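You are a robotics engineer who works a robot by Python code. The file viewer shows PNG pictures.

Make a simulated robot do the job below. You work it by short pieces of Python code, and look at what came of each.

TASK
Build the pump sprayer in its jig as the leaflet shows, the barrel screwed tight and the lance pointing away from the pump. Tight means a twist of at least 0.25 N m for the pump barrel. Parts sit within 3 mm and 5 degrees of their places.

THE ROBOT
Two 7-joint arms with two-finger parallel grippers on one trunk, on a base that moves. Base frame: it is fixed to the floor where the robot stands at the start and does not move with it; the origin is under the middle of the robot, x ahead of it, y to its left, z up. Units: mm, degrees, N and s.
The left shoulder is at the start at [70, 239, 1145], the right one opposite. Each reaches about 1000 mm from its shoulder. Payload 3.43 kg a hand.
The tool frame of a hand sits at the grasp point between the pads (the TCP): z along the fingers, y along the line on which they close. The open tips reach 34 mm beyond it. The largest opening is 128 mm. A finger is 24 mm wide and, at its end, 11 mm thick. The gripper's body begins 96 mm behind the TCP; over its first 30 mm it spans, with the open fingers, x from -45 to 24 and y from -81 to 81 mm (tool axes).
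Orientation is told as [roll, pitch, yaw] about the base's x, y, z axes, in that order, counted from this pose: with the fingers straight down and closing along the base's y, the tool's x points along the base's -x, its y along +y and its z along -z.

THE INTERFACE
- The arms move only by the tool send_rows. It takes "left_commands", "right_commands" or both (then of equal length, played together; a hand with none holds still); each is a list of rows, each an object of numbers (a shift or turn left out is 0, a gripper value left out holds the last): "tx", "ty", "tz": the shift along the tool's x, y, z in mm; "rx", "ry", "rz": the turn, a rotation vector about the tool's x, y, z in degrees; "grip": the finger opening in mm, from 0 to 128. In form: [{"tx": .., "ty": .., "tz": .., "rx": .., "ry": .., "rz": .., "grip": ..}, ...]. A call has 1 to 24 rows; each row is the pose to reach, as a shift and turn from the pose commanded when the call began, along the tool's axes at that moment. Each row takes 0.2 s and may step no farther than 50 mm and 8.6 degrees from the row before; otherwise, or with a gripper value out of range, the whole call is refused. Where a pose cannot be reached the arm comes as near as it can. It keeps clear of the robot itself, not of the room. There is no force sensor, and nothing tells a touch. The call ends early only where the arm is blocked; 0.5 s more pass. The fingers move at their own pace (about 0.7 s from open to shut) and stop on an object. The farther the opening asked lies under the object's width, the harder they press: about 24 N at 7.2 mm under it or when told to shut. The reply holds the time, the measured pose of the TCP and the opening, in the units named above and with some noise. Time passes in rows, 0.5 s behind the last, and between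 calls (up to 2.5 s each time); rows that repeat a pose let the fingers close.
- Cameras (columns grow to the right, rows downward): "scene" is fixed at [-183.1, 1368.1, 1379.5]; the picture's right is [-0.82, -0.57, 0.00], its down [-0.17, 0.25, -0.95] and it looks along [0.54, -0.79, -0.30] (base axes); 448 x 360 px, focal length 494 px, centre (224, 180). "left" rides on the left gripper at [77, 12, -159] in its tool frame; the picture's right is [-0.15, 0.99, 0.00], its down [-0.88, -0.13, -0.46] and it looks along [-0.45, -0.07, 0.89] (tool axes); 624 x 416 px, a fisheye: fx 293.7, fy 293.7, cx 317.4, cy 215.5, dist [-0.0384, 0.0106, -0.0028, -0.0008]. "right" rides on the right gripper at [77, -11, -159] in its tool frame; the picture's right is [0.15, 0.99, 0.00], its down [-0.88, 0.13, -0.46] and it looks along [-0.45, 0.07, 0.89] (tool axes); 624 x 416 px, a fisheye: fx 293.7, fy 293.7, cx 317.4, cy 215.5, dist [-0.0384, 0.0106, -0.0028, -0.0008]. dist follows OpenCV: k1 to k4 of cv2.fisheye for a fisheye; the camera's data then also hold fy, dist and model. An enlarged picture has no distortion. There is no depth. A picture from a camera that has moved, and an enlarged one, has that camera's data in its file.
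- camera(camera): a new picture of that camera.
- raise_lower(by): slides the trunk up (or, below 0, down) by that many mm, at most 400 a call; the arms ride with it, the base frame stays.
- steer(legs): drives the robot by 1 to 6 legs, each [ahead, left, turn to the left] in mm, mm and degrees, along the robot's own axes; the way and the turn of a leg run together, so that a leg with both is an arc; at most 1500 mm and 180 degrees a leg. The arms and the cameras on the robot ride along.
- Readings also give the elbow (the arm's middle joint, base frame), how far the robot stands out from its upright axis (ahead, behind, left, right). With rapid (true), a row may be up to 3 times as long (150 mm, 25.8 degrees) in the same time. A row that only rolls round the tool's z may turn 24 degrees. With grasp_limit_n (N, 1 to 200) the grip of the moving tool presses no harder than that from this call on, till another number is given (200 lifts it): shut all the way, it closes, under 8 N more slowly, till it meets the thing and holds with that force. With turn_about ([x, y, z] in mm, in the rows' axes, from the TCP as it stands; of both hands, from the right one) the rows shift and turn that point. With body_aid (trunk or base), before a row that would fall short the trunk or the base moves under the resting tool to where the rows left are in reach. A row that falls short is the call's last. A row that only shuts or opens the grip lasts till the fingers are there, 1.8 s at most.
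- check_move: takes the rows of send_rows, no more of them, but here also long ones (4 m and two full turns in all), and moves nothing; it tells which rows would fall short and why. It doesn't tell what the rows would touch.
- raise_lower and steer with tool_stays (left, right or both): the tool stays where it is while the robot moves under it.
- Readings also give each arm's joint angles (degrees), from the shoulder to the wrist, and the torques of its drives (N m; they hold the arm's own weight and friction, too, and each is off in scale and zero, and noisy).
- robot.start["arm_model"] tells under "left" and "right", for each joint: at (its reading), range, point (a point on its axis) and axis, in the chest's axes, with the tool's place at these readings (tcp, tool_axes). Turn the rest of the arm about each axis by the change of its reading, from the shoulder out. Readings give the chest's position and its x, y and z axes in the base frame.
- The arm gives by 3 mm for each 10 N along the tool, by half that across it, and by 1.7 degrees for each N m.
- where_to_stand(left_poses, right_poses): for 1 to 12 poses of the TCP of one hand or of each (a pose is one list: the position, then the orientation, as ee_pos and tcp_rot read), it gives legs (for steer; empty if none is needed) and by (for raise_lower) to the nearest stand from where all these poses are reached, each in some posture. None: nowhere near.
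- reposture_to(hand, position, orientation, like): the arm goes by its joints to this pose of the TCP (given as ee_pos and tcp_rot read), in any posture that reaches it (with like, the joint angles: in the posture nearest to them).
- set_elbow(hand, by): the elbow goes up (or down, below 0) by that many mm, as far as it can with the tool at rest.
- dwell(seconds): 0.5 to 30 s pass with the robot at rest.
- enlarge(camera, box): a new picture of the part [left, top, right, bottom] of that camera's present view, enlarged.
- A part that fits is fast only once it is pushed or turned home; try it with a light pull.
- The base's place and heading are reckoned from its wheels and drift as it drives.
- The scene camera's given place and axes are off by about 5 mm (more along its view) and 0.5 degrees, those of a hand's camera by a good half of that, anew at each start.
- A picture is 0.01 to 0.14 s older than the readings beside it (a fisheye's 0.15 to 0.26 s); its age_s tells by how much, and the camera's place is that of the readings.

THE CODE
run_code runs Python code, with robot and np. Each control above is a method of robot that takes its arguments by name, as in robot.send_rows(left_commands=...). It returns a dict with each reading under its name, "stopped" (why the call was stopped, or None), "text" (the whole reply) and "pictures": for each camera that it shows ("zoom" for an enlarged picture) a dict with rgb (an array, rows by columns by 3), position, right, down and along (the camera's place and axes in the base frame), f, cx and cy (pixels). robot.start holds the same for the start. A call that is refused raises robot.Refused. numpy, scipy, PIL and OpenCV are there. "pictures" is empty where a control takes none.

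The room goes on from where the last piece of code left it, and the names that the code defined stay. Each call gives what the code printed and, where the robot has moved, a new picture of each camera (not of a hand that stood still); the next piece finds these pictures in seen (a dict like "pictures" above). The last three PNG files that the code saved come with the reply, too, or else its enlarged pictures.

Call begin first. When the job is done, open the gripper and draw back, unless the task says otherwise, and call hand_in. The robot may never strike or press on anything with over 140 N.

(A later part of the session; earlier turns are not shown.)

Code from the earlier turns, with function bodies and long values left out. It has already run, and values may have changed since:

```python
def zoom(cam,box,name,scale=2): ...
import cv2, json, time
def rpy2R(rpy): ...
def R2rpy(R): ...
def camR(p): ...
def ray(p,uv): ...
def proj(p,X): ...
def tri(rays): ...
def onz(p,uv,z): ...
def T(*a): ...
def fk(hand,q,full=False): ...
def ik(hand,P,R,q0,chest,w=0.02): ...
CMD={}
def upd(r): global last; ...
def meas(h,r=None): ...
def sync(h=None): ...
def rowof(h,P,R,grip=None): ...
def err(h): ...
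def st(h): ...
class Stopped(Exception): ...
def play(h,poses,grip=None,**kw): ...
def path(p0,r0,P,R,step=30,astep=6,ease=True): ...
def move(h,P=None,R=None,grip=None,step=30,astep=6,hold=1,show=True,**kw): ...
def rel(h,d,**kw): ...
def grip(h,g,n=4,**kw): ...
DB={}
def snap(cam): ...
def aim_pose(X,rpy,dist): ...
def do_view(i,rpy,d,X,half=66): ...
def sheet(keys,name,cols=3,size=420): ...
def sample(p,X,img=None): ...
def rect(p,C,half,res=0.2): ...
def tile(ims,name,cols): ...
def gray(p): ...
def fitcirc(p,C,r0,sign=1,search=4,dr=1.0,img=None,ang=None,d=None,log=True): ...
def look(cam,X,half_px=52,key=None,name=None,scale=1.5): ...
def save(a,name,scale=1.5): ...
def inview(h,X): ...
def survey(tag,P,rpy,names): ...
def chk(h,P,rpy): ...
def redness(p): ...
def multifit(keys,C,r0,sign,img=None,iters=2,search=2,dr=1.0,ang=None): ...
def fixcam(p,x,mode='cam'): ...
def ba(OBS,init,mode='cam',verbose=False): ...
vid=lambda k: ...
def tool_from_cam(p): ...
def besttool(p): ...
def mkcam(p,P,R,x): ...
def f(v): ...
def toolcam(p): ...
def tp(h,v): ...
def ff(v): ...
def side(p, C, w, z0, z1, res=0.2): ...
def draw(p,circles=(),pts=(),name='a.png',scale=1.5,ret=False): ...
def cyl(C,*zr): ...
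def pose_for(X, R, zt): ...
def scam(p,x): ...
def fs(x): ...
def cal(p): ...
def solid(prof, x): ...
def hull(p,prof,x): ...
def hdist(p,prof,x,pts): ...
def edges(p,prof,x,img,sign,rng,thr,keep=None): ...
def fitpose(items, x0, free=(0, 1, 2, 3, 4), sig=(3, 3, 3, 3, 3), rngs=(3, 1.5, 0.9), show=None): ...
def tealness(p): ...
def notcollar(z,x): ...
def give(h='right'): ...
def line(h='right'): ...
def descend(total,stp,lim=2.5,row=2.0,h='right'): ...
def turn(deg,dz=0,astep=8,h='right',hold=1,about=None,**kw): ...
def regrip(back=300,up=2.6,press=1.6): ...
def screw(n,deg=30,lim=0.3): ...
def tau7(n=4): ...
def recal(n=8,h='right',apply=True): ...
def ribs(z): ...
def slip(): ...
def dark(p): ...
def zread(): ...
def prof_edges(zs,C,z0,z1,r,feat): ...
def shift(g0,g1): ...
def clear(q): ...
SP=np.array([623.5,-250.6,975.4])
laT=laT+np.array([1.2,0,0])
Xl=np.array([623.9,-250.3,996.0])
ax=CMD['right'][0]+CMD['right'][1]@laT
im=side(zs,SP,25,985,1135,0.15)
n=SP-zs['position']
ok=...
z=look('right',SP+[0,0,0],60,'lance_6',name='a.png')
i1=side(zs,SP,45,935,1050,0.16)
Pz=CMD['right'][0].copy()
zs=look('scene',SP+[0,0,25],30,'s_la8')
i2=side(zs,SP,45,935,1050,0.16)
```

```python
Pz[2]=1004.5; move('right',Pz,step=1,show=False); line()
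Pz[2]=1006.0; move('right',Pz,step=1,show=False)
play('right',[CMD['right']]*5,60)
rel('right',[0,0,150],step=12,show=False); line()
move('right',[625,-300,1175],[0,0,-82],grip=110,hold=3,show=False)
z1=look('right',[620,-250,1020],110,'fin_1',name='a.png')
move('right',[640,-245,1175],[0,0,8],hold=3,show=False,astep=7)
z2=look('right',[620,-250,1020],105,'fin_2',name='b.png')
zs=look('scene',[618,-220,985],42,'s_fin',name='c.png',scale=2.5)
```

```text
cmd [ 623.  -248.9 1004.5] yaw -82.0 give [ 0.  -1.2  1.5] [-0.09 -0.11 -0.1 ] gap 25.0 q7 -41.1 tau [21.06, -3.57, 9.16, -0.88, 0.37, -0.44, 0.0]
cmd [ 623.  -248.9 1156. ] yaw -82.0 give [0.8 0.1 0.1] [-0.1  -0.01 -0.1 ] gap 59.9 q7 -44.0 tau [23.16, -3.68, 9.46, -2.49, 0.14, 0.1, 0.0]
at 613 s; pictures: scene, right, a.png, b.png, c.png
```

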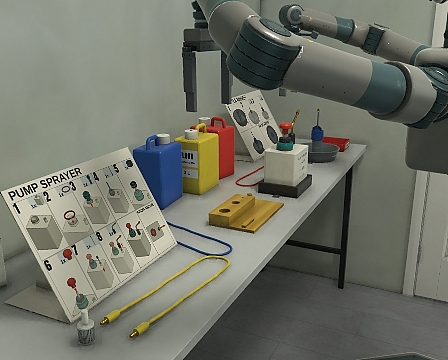

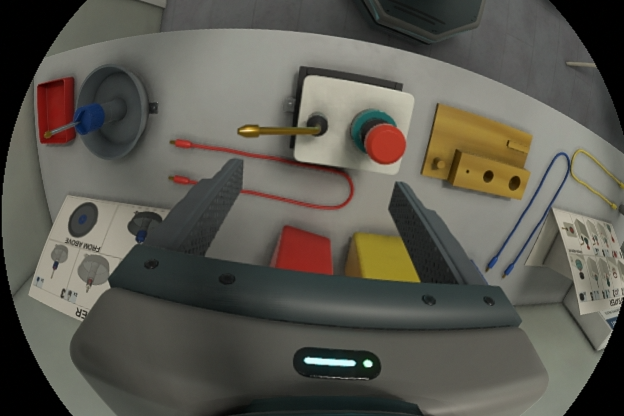

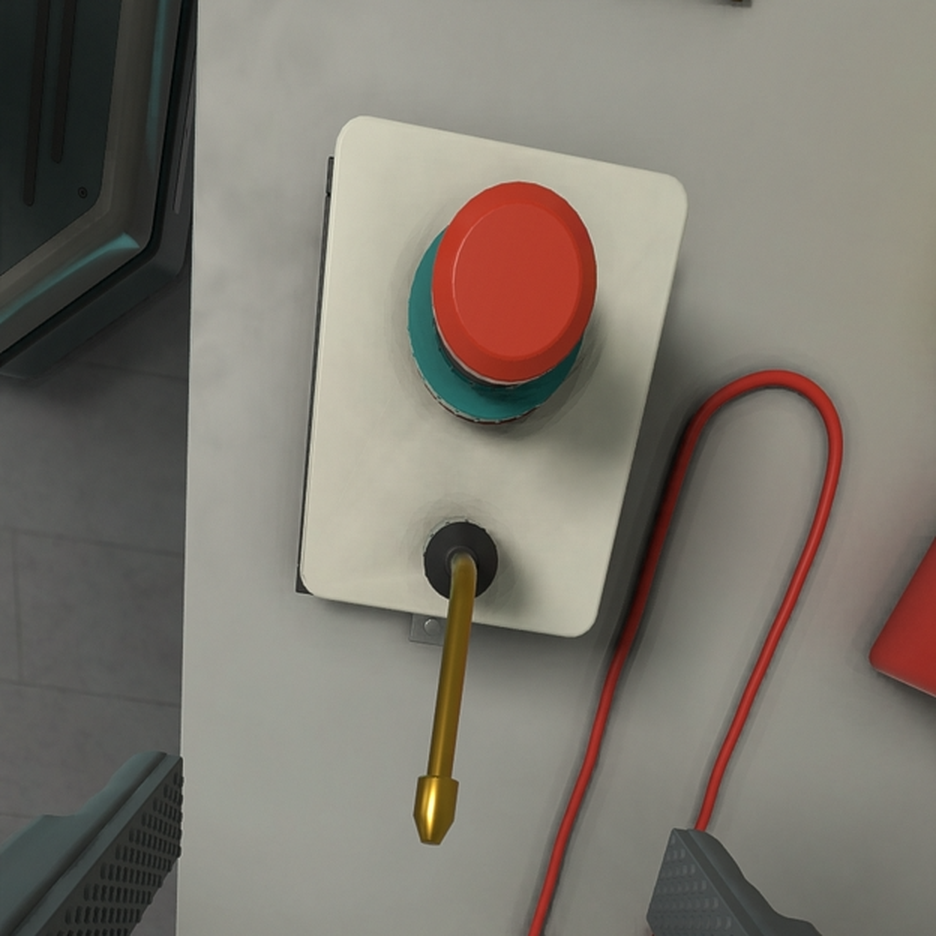

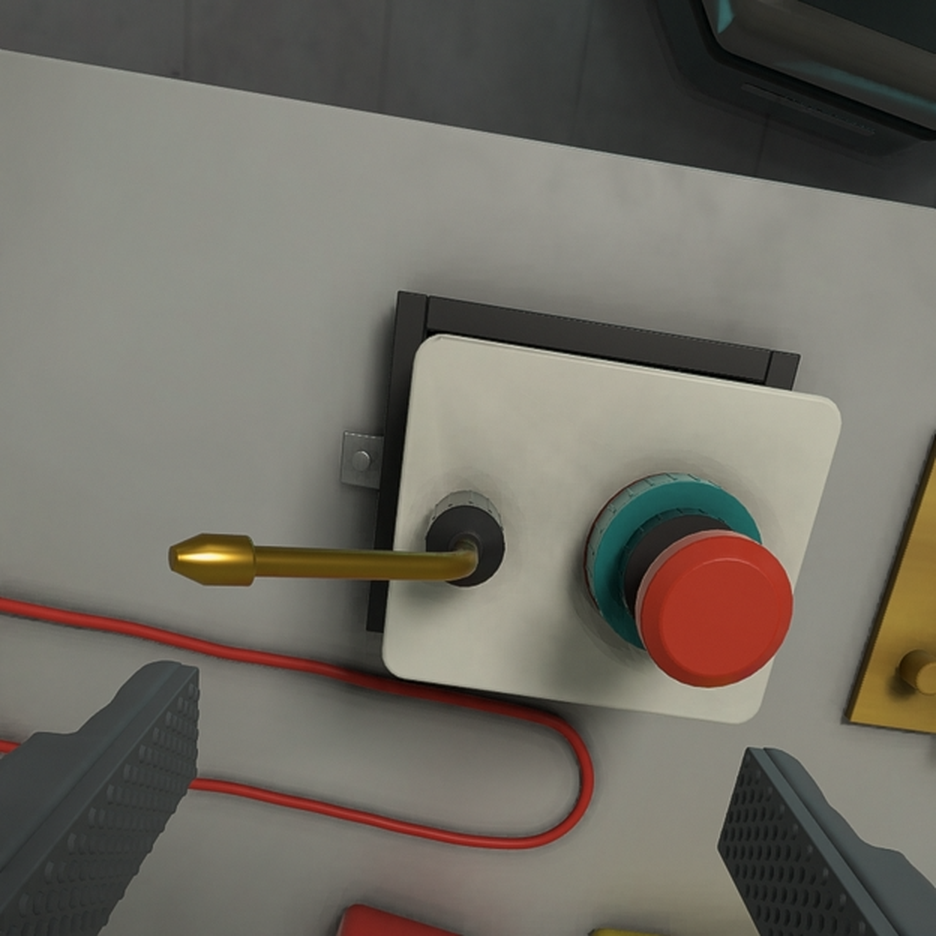

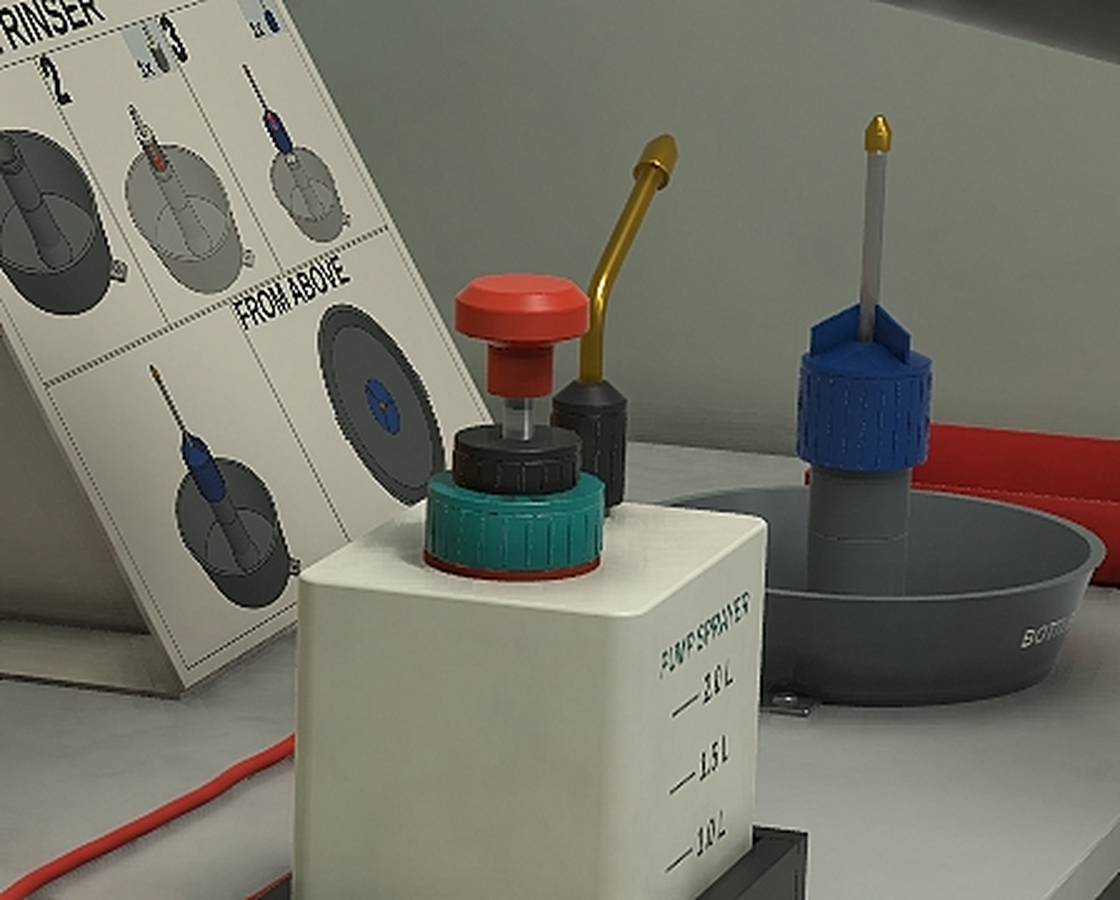

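```python
tip,e1=T((z1,(430,842),1.5),(z2,(170,557),1.5))
base,e2=T((z1,(461,560),1.5),(z2,(465,545),1.5))
kn,e3=T((z1,(518,277),1.5),(z2,(720,617),1.5))
az=lambda v: np.degrees(np.arctan2(v[1],v[0]))
print(tip,base,kn,e1,e2,e3); print('lance',az(tip-base),'pump->spigot',az(base-kn))
move('right',[520,-235,1170],[0,-30,8],show=False,grip=128)
move('right',[490,-240,1030],[0,-45,8],hold=3,show=False)
z3=look('right',[618,-225,990],80,'fin_3'); save(np.ascontiguousarray(z3['rgb'][::-1,::-1]),'a.png',1.5)
move('right',[450,-230,1130],[0,-20,8],show=False)
move('right',[430,-220,1220],[0,0,0],show=False); st('right')
p=robot.enlarge(camera='scene',box=[112,208,172,268])['pictures']['zoom']
save(np.ascontiguousarray(p['rgb'][20:290,70:380]),'b.png',3.5)
```

```text
[ 634.12 -325.56 1071.24] [ 623.89 -250.52  990.89] [ 614.57 -175.63 1040.13] [0.5092424798685373, 0.5092424798685328] [0.6236450579817544, 0.6236450579816233] [0.5125684744524408, 0.5125684744524507]
lance -82.23582865939765 pump->spigot -82.90266864464866
right pos [479.9, -212.1, 1317.7] rot [-1.3, 9.4, -0.3] gap 128.0 | dp [49.9  7.9 97.7] dr [-1.27  9.4  -0.19] 
   q [131.1, 38.9, -97.3, 99.5, -47.4, 108.1, -115.2] tau [18.48, -6.81, 7.47, -5.19, 0.37, 0.14, 0.01]
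at 620 s; pictures: scene, right, a.png, b.png
```

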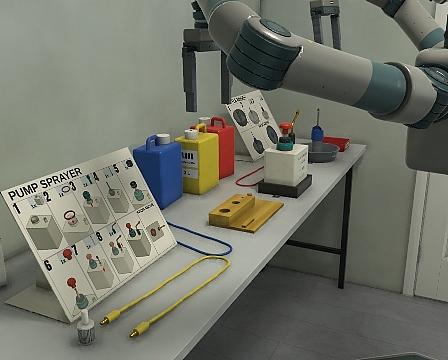

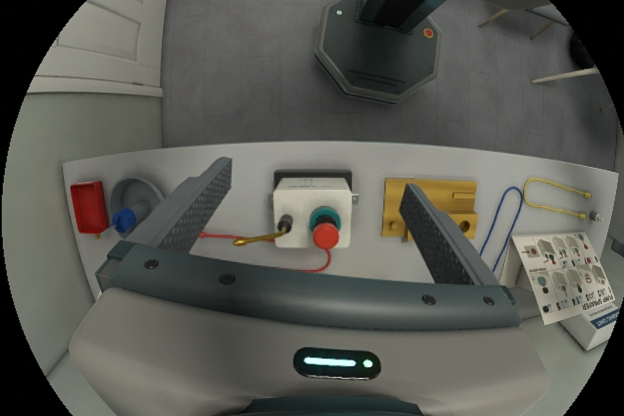

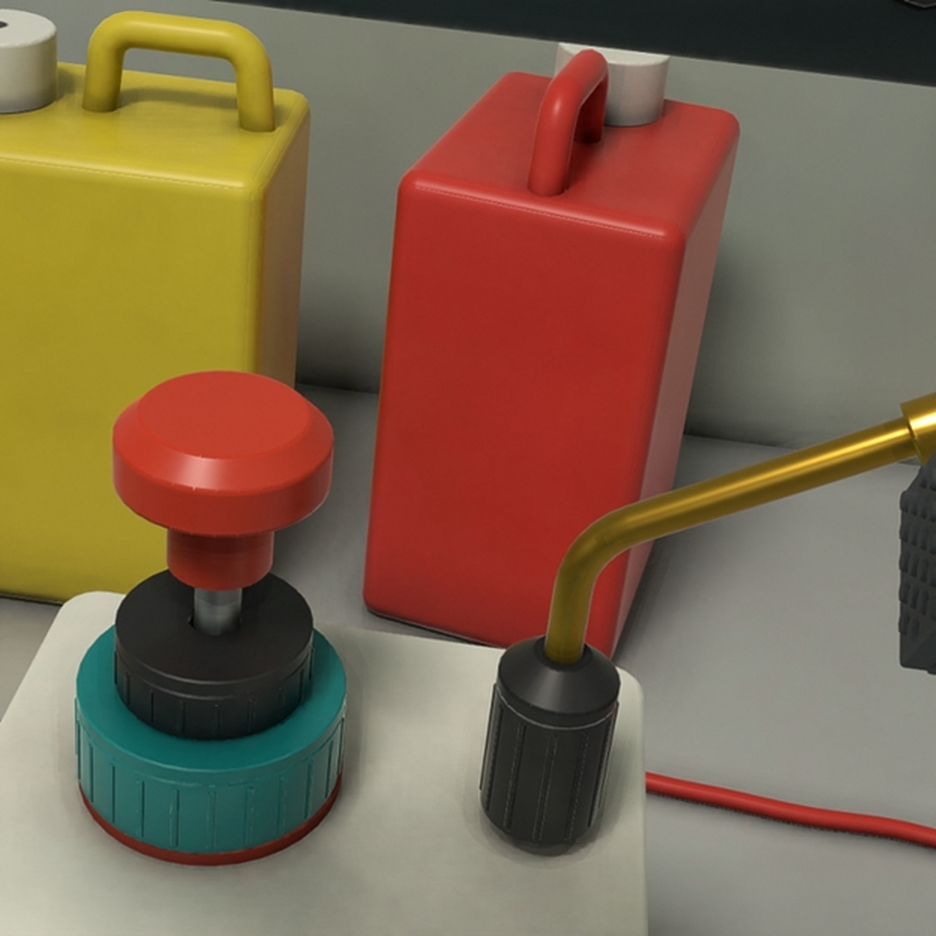

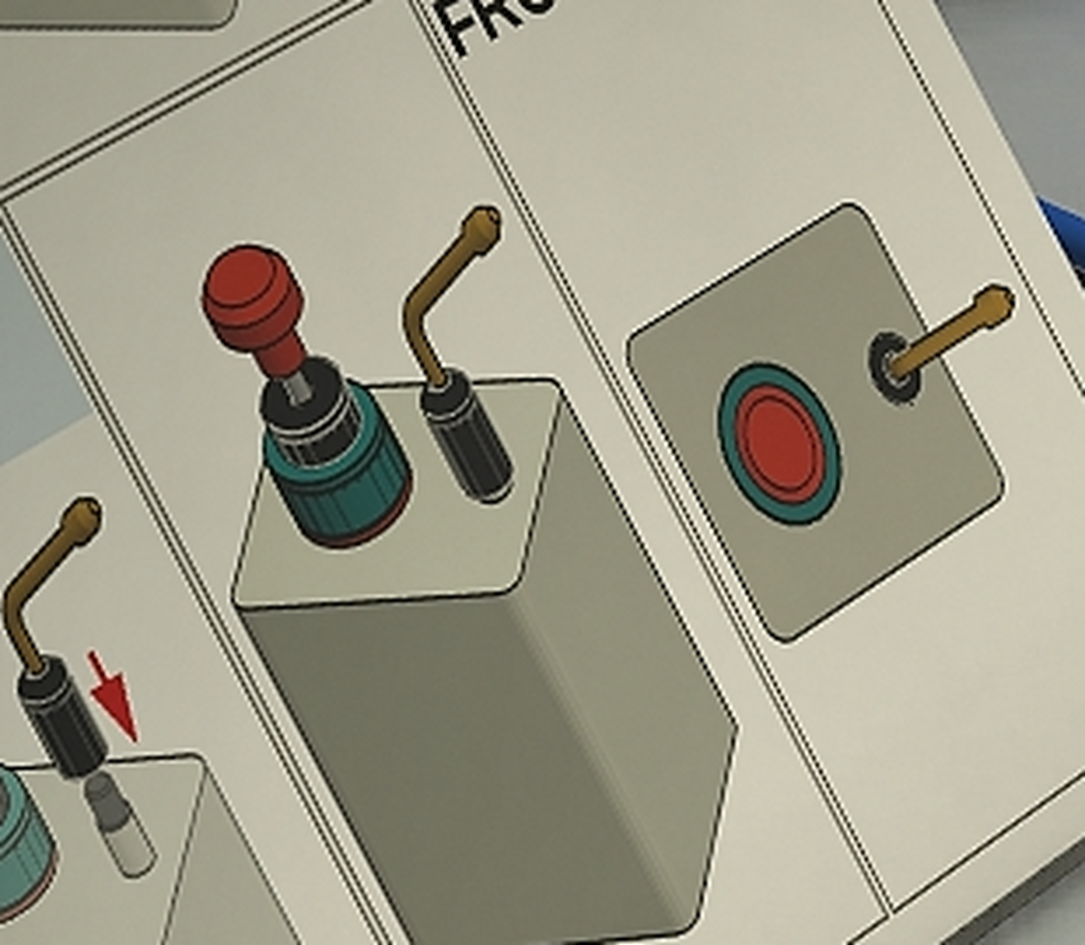

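```python
print('hand at the side view',DB['fin_3']['tcp'][0],R2rpy(DB['fin_3']['tcp'][1]),DB['fin_3']['q'])
r=upd(robot.dwell(seconds=3)); print(r['text'])
zs2_=look('scene',[618,-220,985],42,'s_fin2')
d=np.abs(zs2_['rgb'].astype(int)-DB['s_fin']['rgb'].astype(int)).max(2)
a=robot.start['pictures']['scene']['rgb']; b=snap('scene')['rgb']
tile([cv2.resize(x[100:360,0:380],None,fx=1.9,fy=1.9,interpolation=cv2.INTER_CUBIC) for x in (a,b)],'a.png',2)
tile([zs2_['rgb'],np.stack([np.clip(d*3,0,255)]*3,-1).astype(np.uint8)],'b.png',2)
```

```text
hand at the side view [ 507.7 -237.8 1119.4] [ -0.2 -35.5   8. ] [102.5, 58.9, -86.1, 144.3, -109.4, 85.9, -101.4]
time_s: 622.9
left_ee_pos: [498.3, 429.0, 1231.7]
left_tcp_rot: [0.0, 0.1, 0.1]
left_finger_gap: 128.1
left_joint angles: [121.6, 65.7, -92.7, 105.0, -69.9, 111.4, -137.1]
left_joint torques: [15.06, -10.66, 9.35, -3.68, 0.01, -0.02, 0.17]
left_elbow: [246.4, 617.5, 1334.4]
right_ee_pos: [479.9, -212.3, 1317.3]
right_tcp_rot: [-1.4, 9.4, -0.3]
right_finger_gap: 128.0
right_joint angles: [131.0, 38.9, -97.3, 99.5, -47.4, 108.1, -115.2]
right_joint torques: [18.07, -6.39, 7.81, -4.59, 0.28, 0.08, 0.02]
right_elbow: [338.9, -483.3, 1458.5]
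trunk travel left (down, up): [-710.0, 230.0]
robot x, y, heading: [0.7, -3.9, -0.1]
stands out: [575.0, 299.0, 692.0, 558.0]
chest position: [4.4, -0.1, 1229.2]
chest axes: [[1.0, 0.0, -0.0034], [0.0, 1.0, -0.0008], [0.0034, 0.0008, 1.0]]
at 623 s; pictures: scene, a.png, b.png
```

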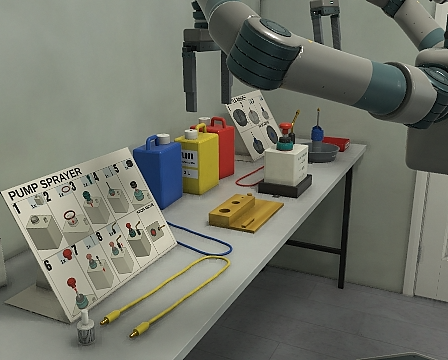

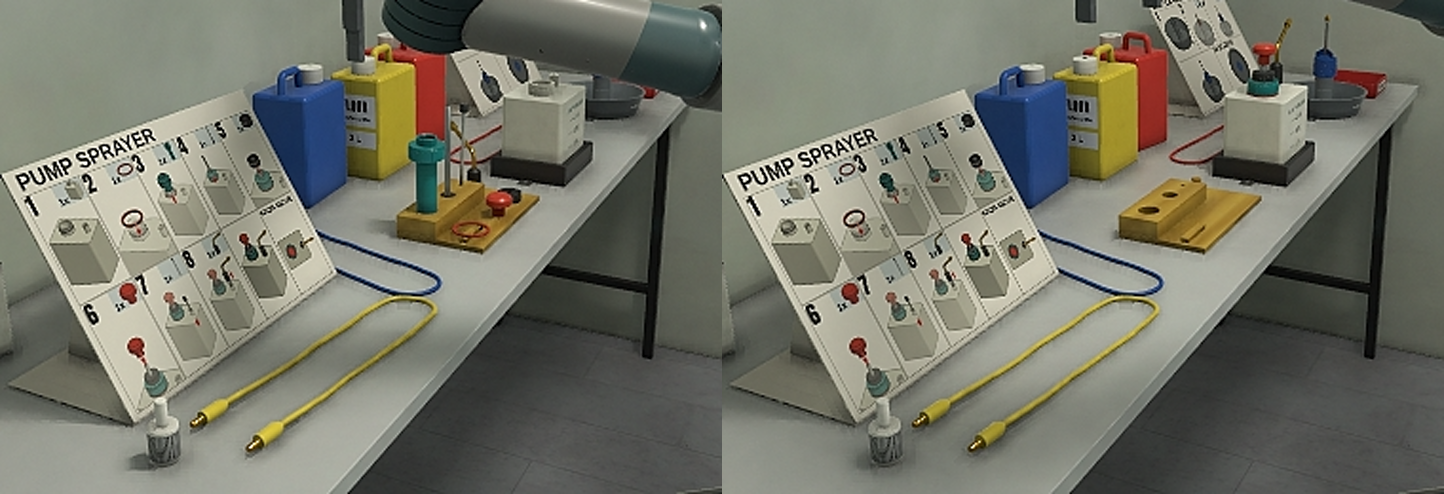

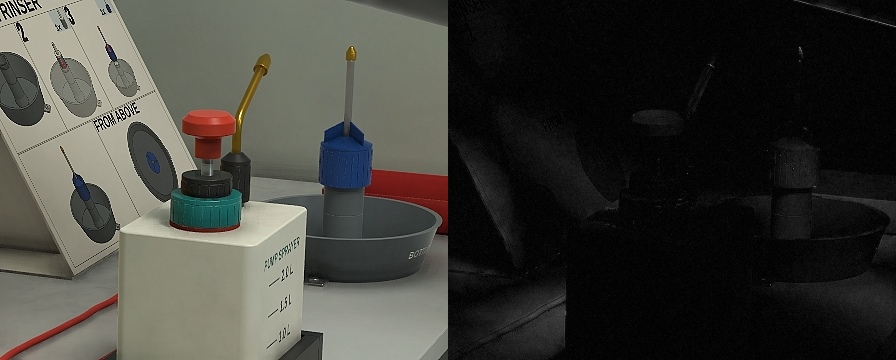

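Request:
hand_in()

```text
Handed in.
```

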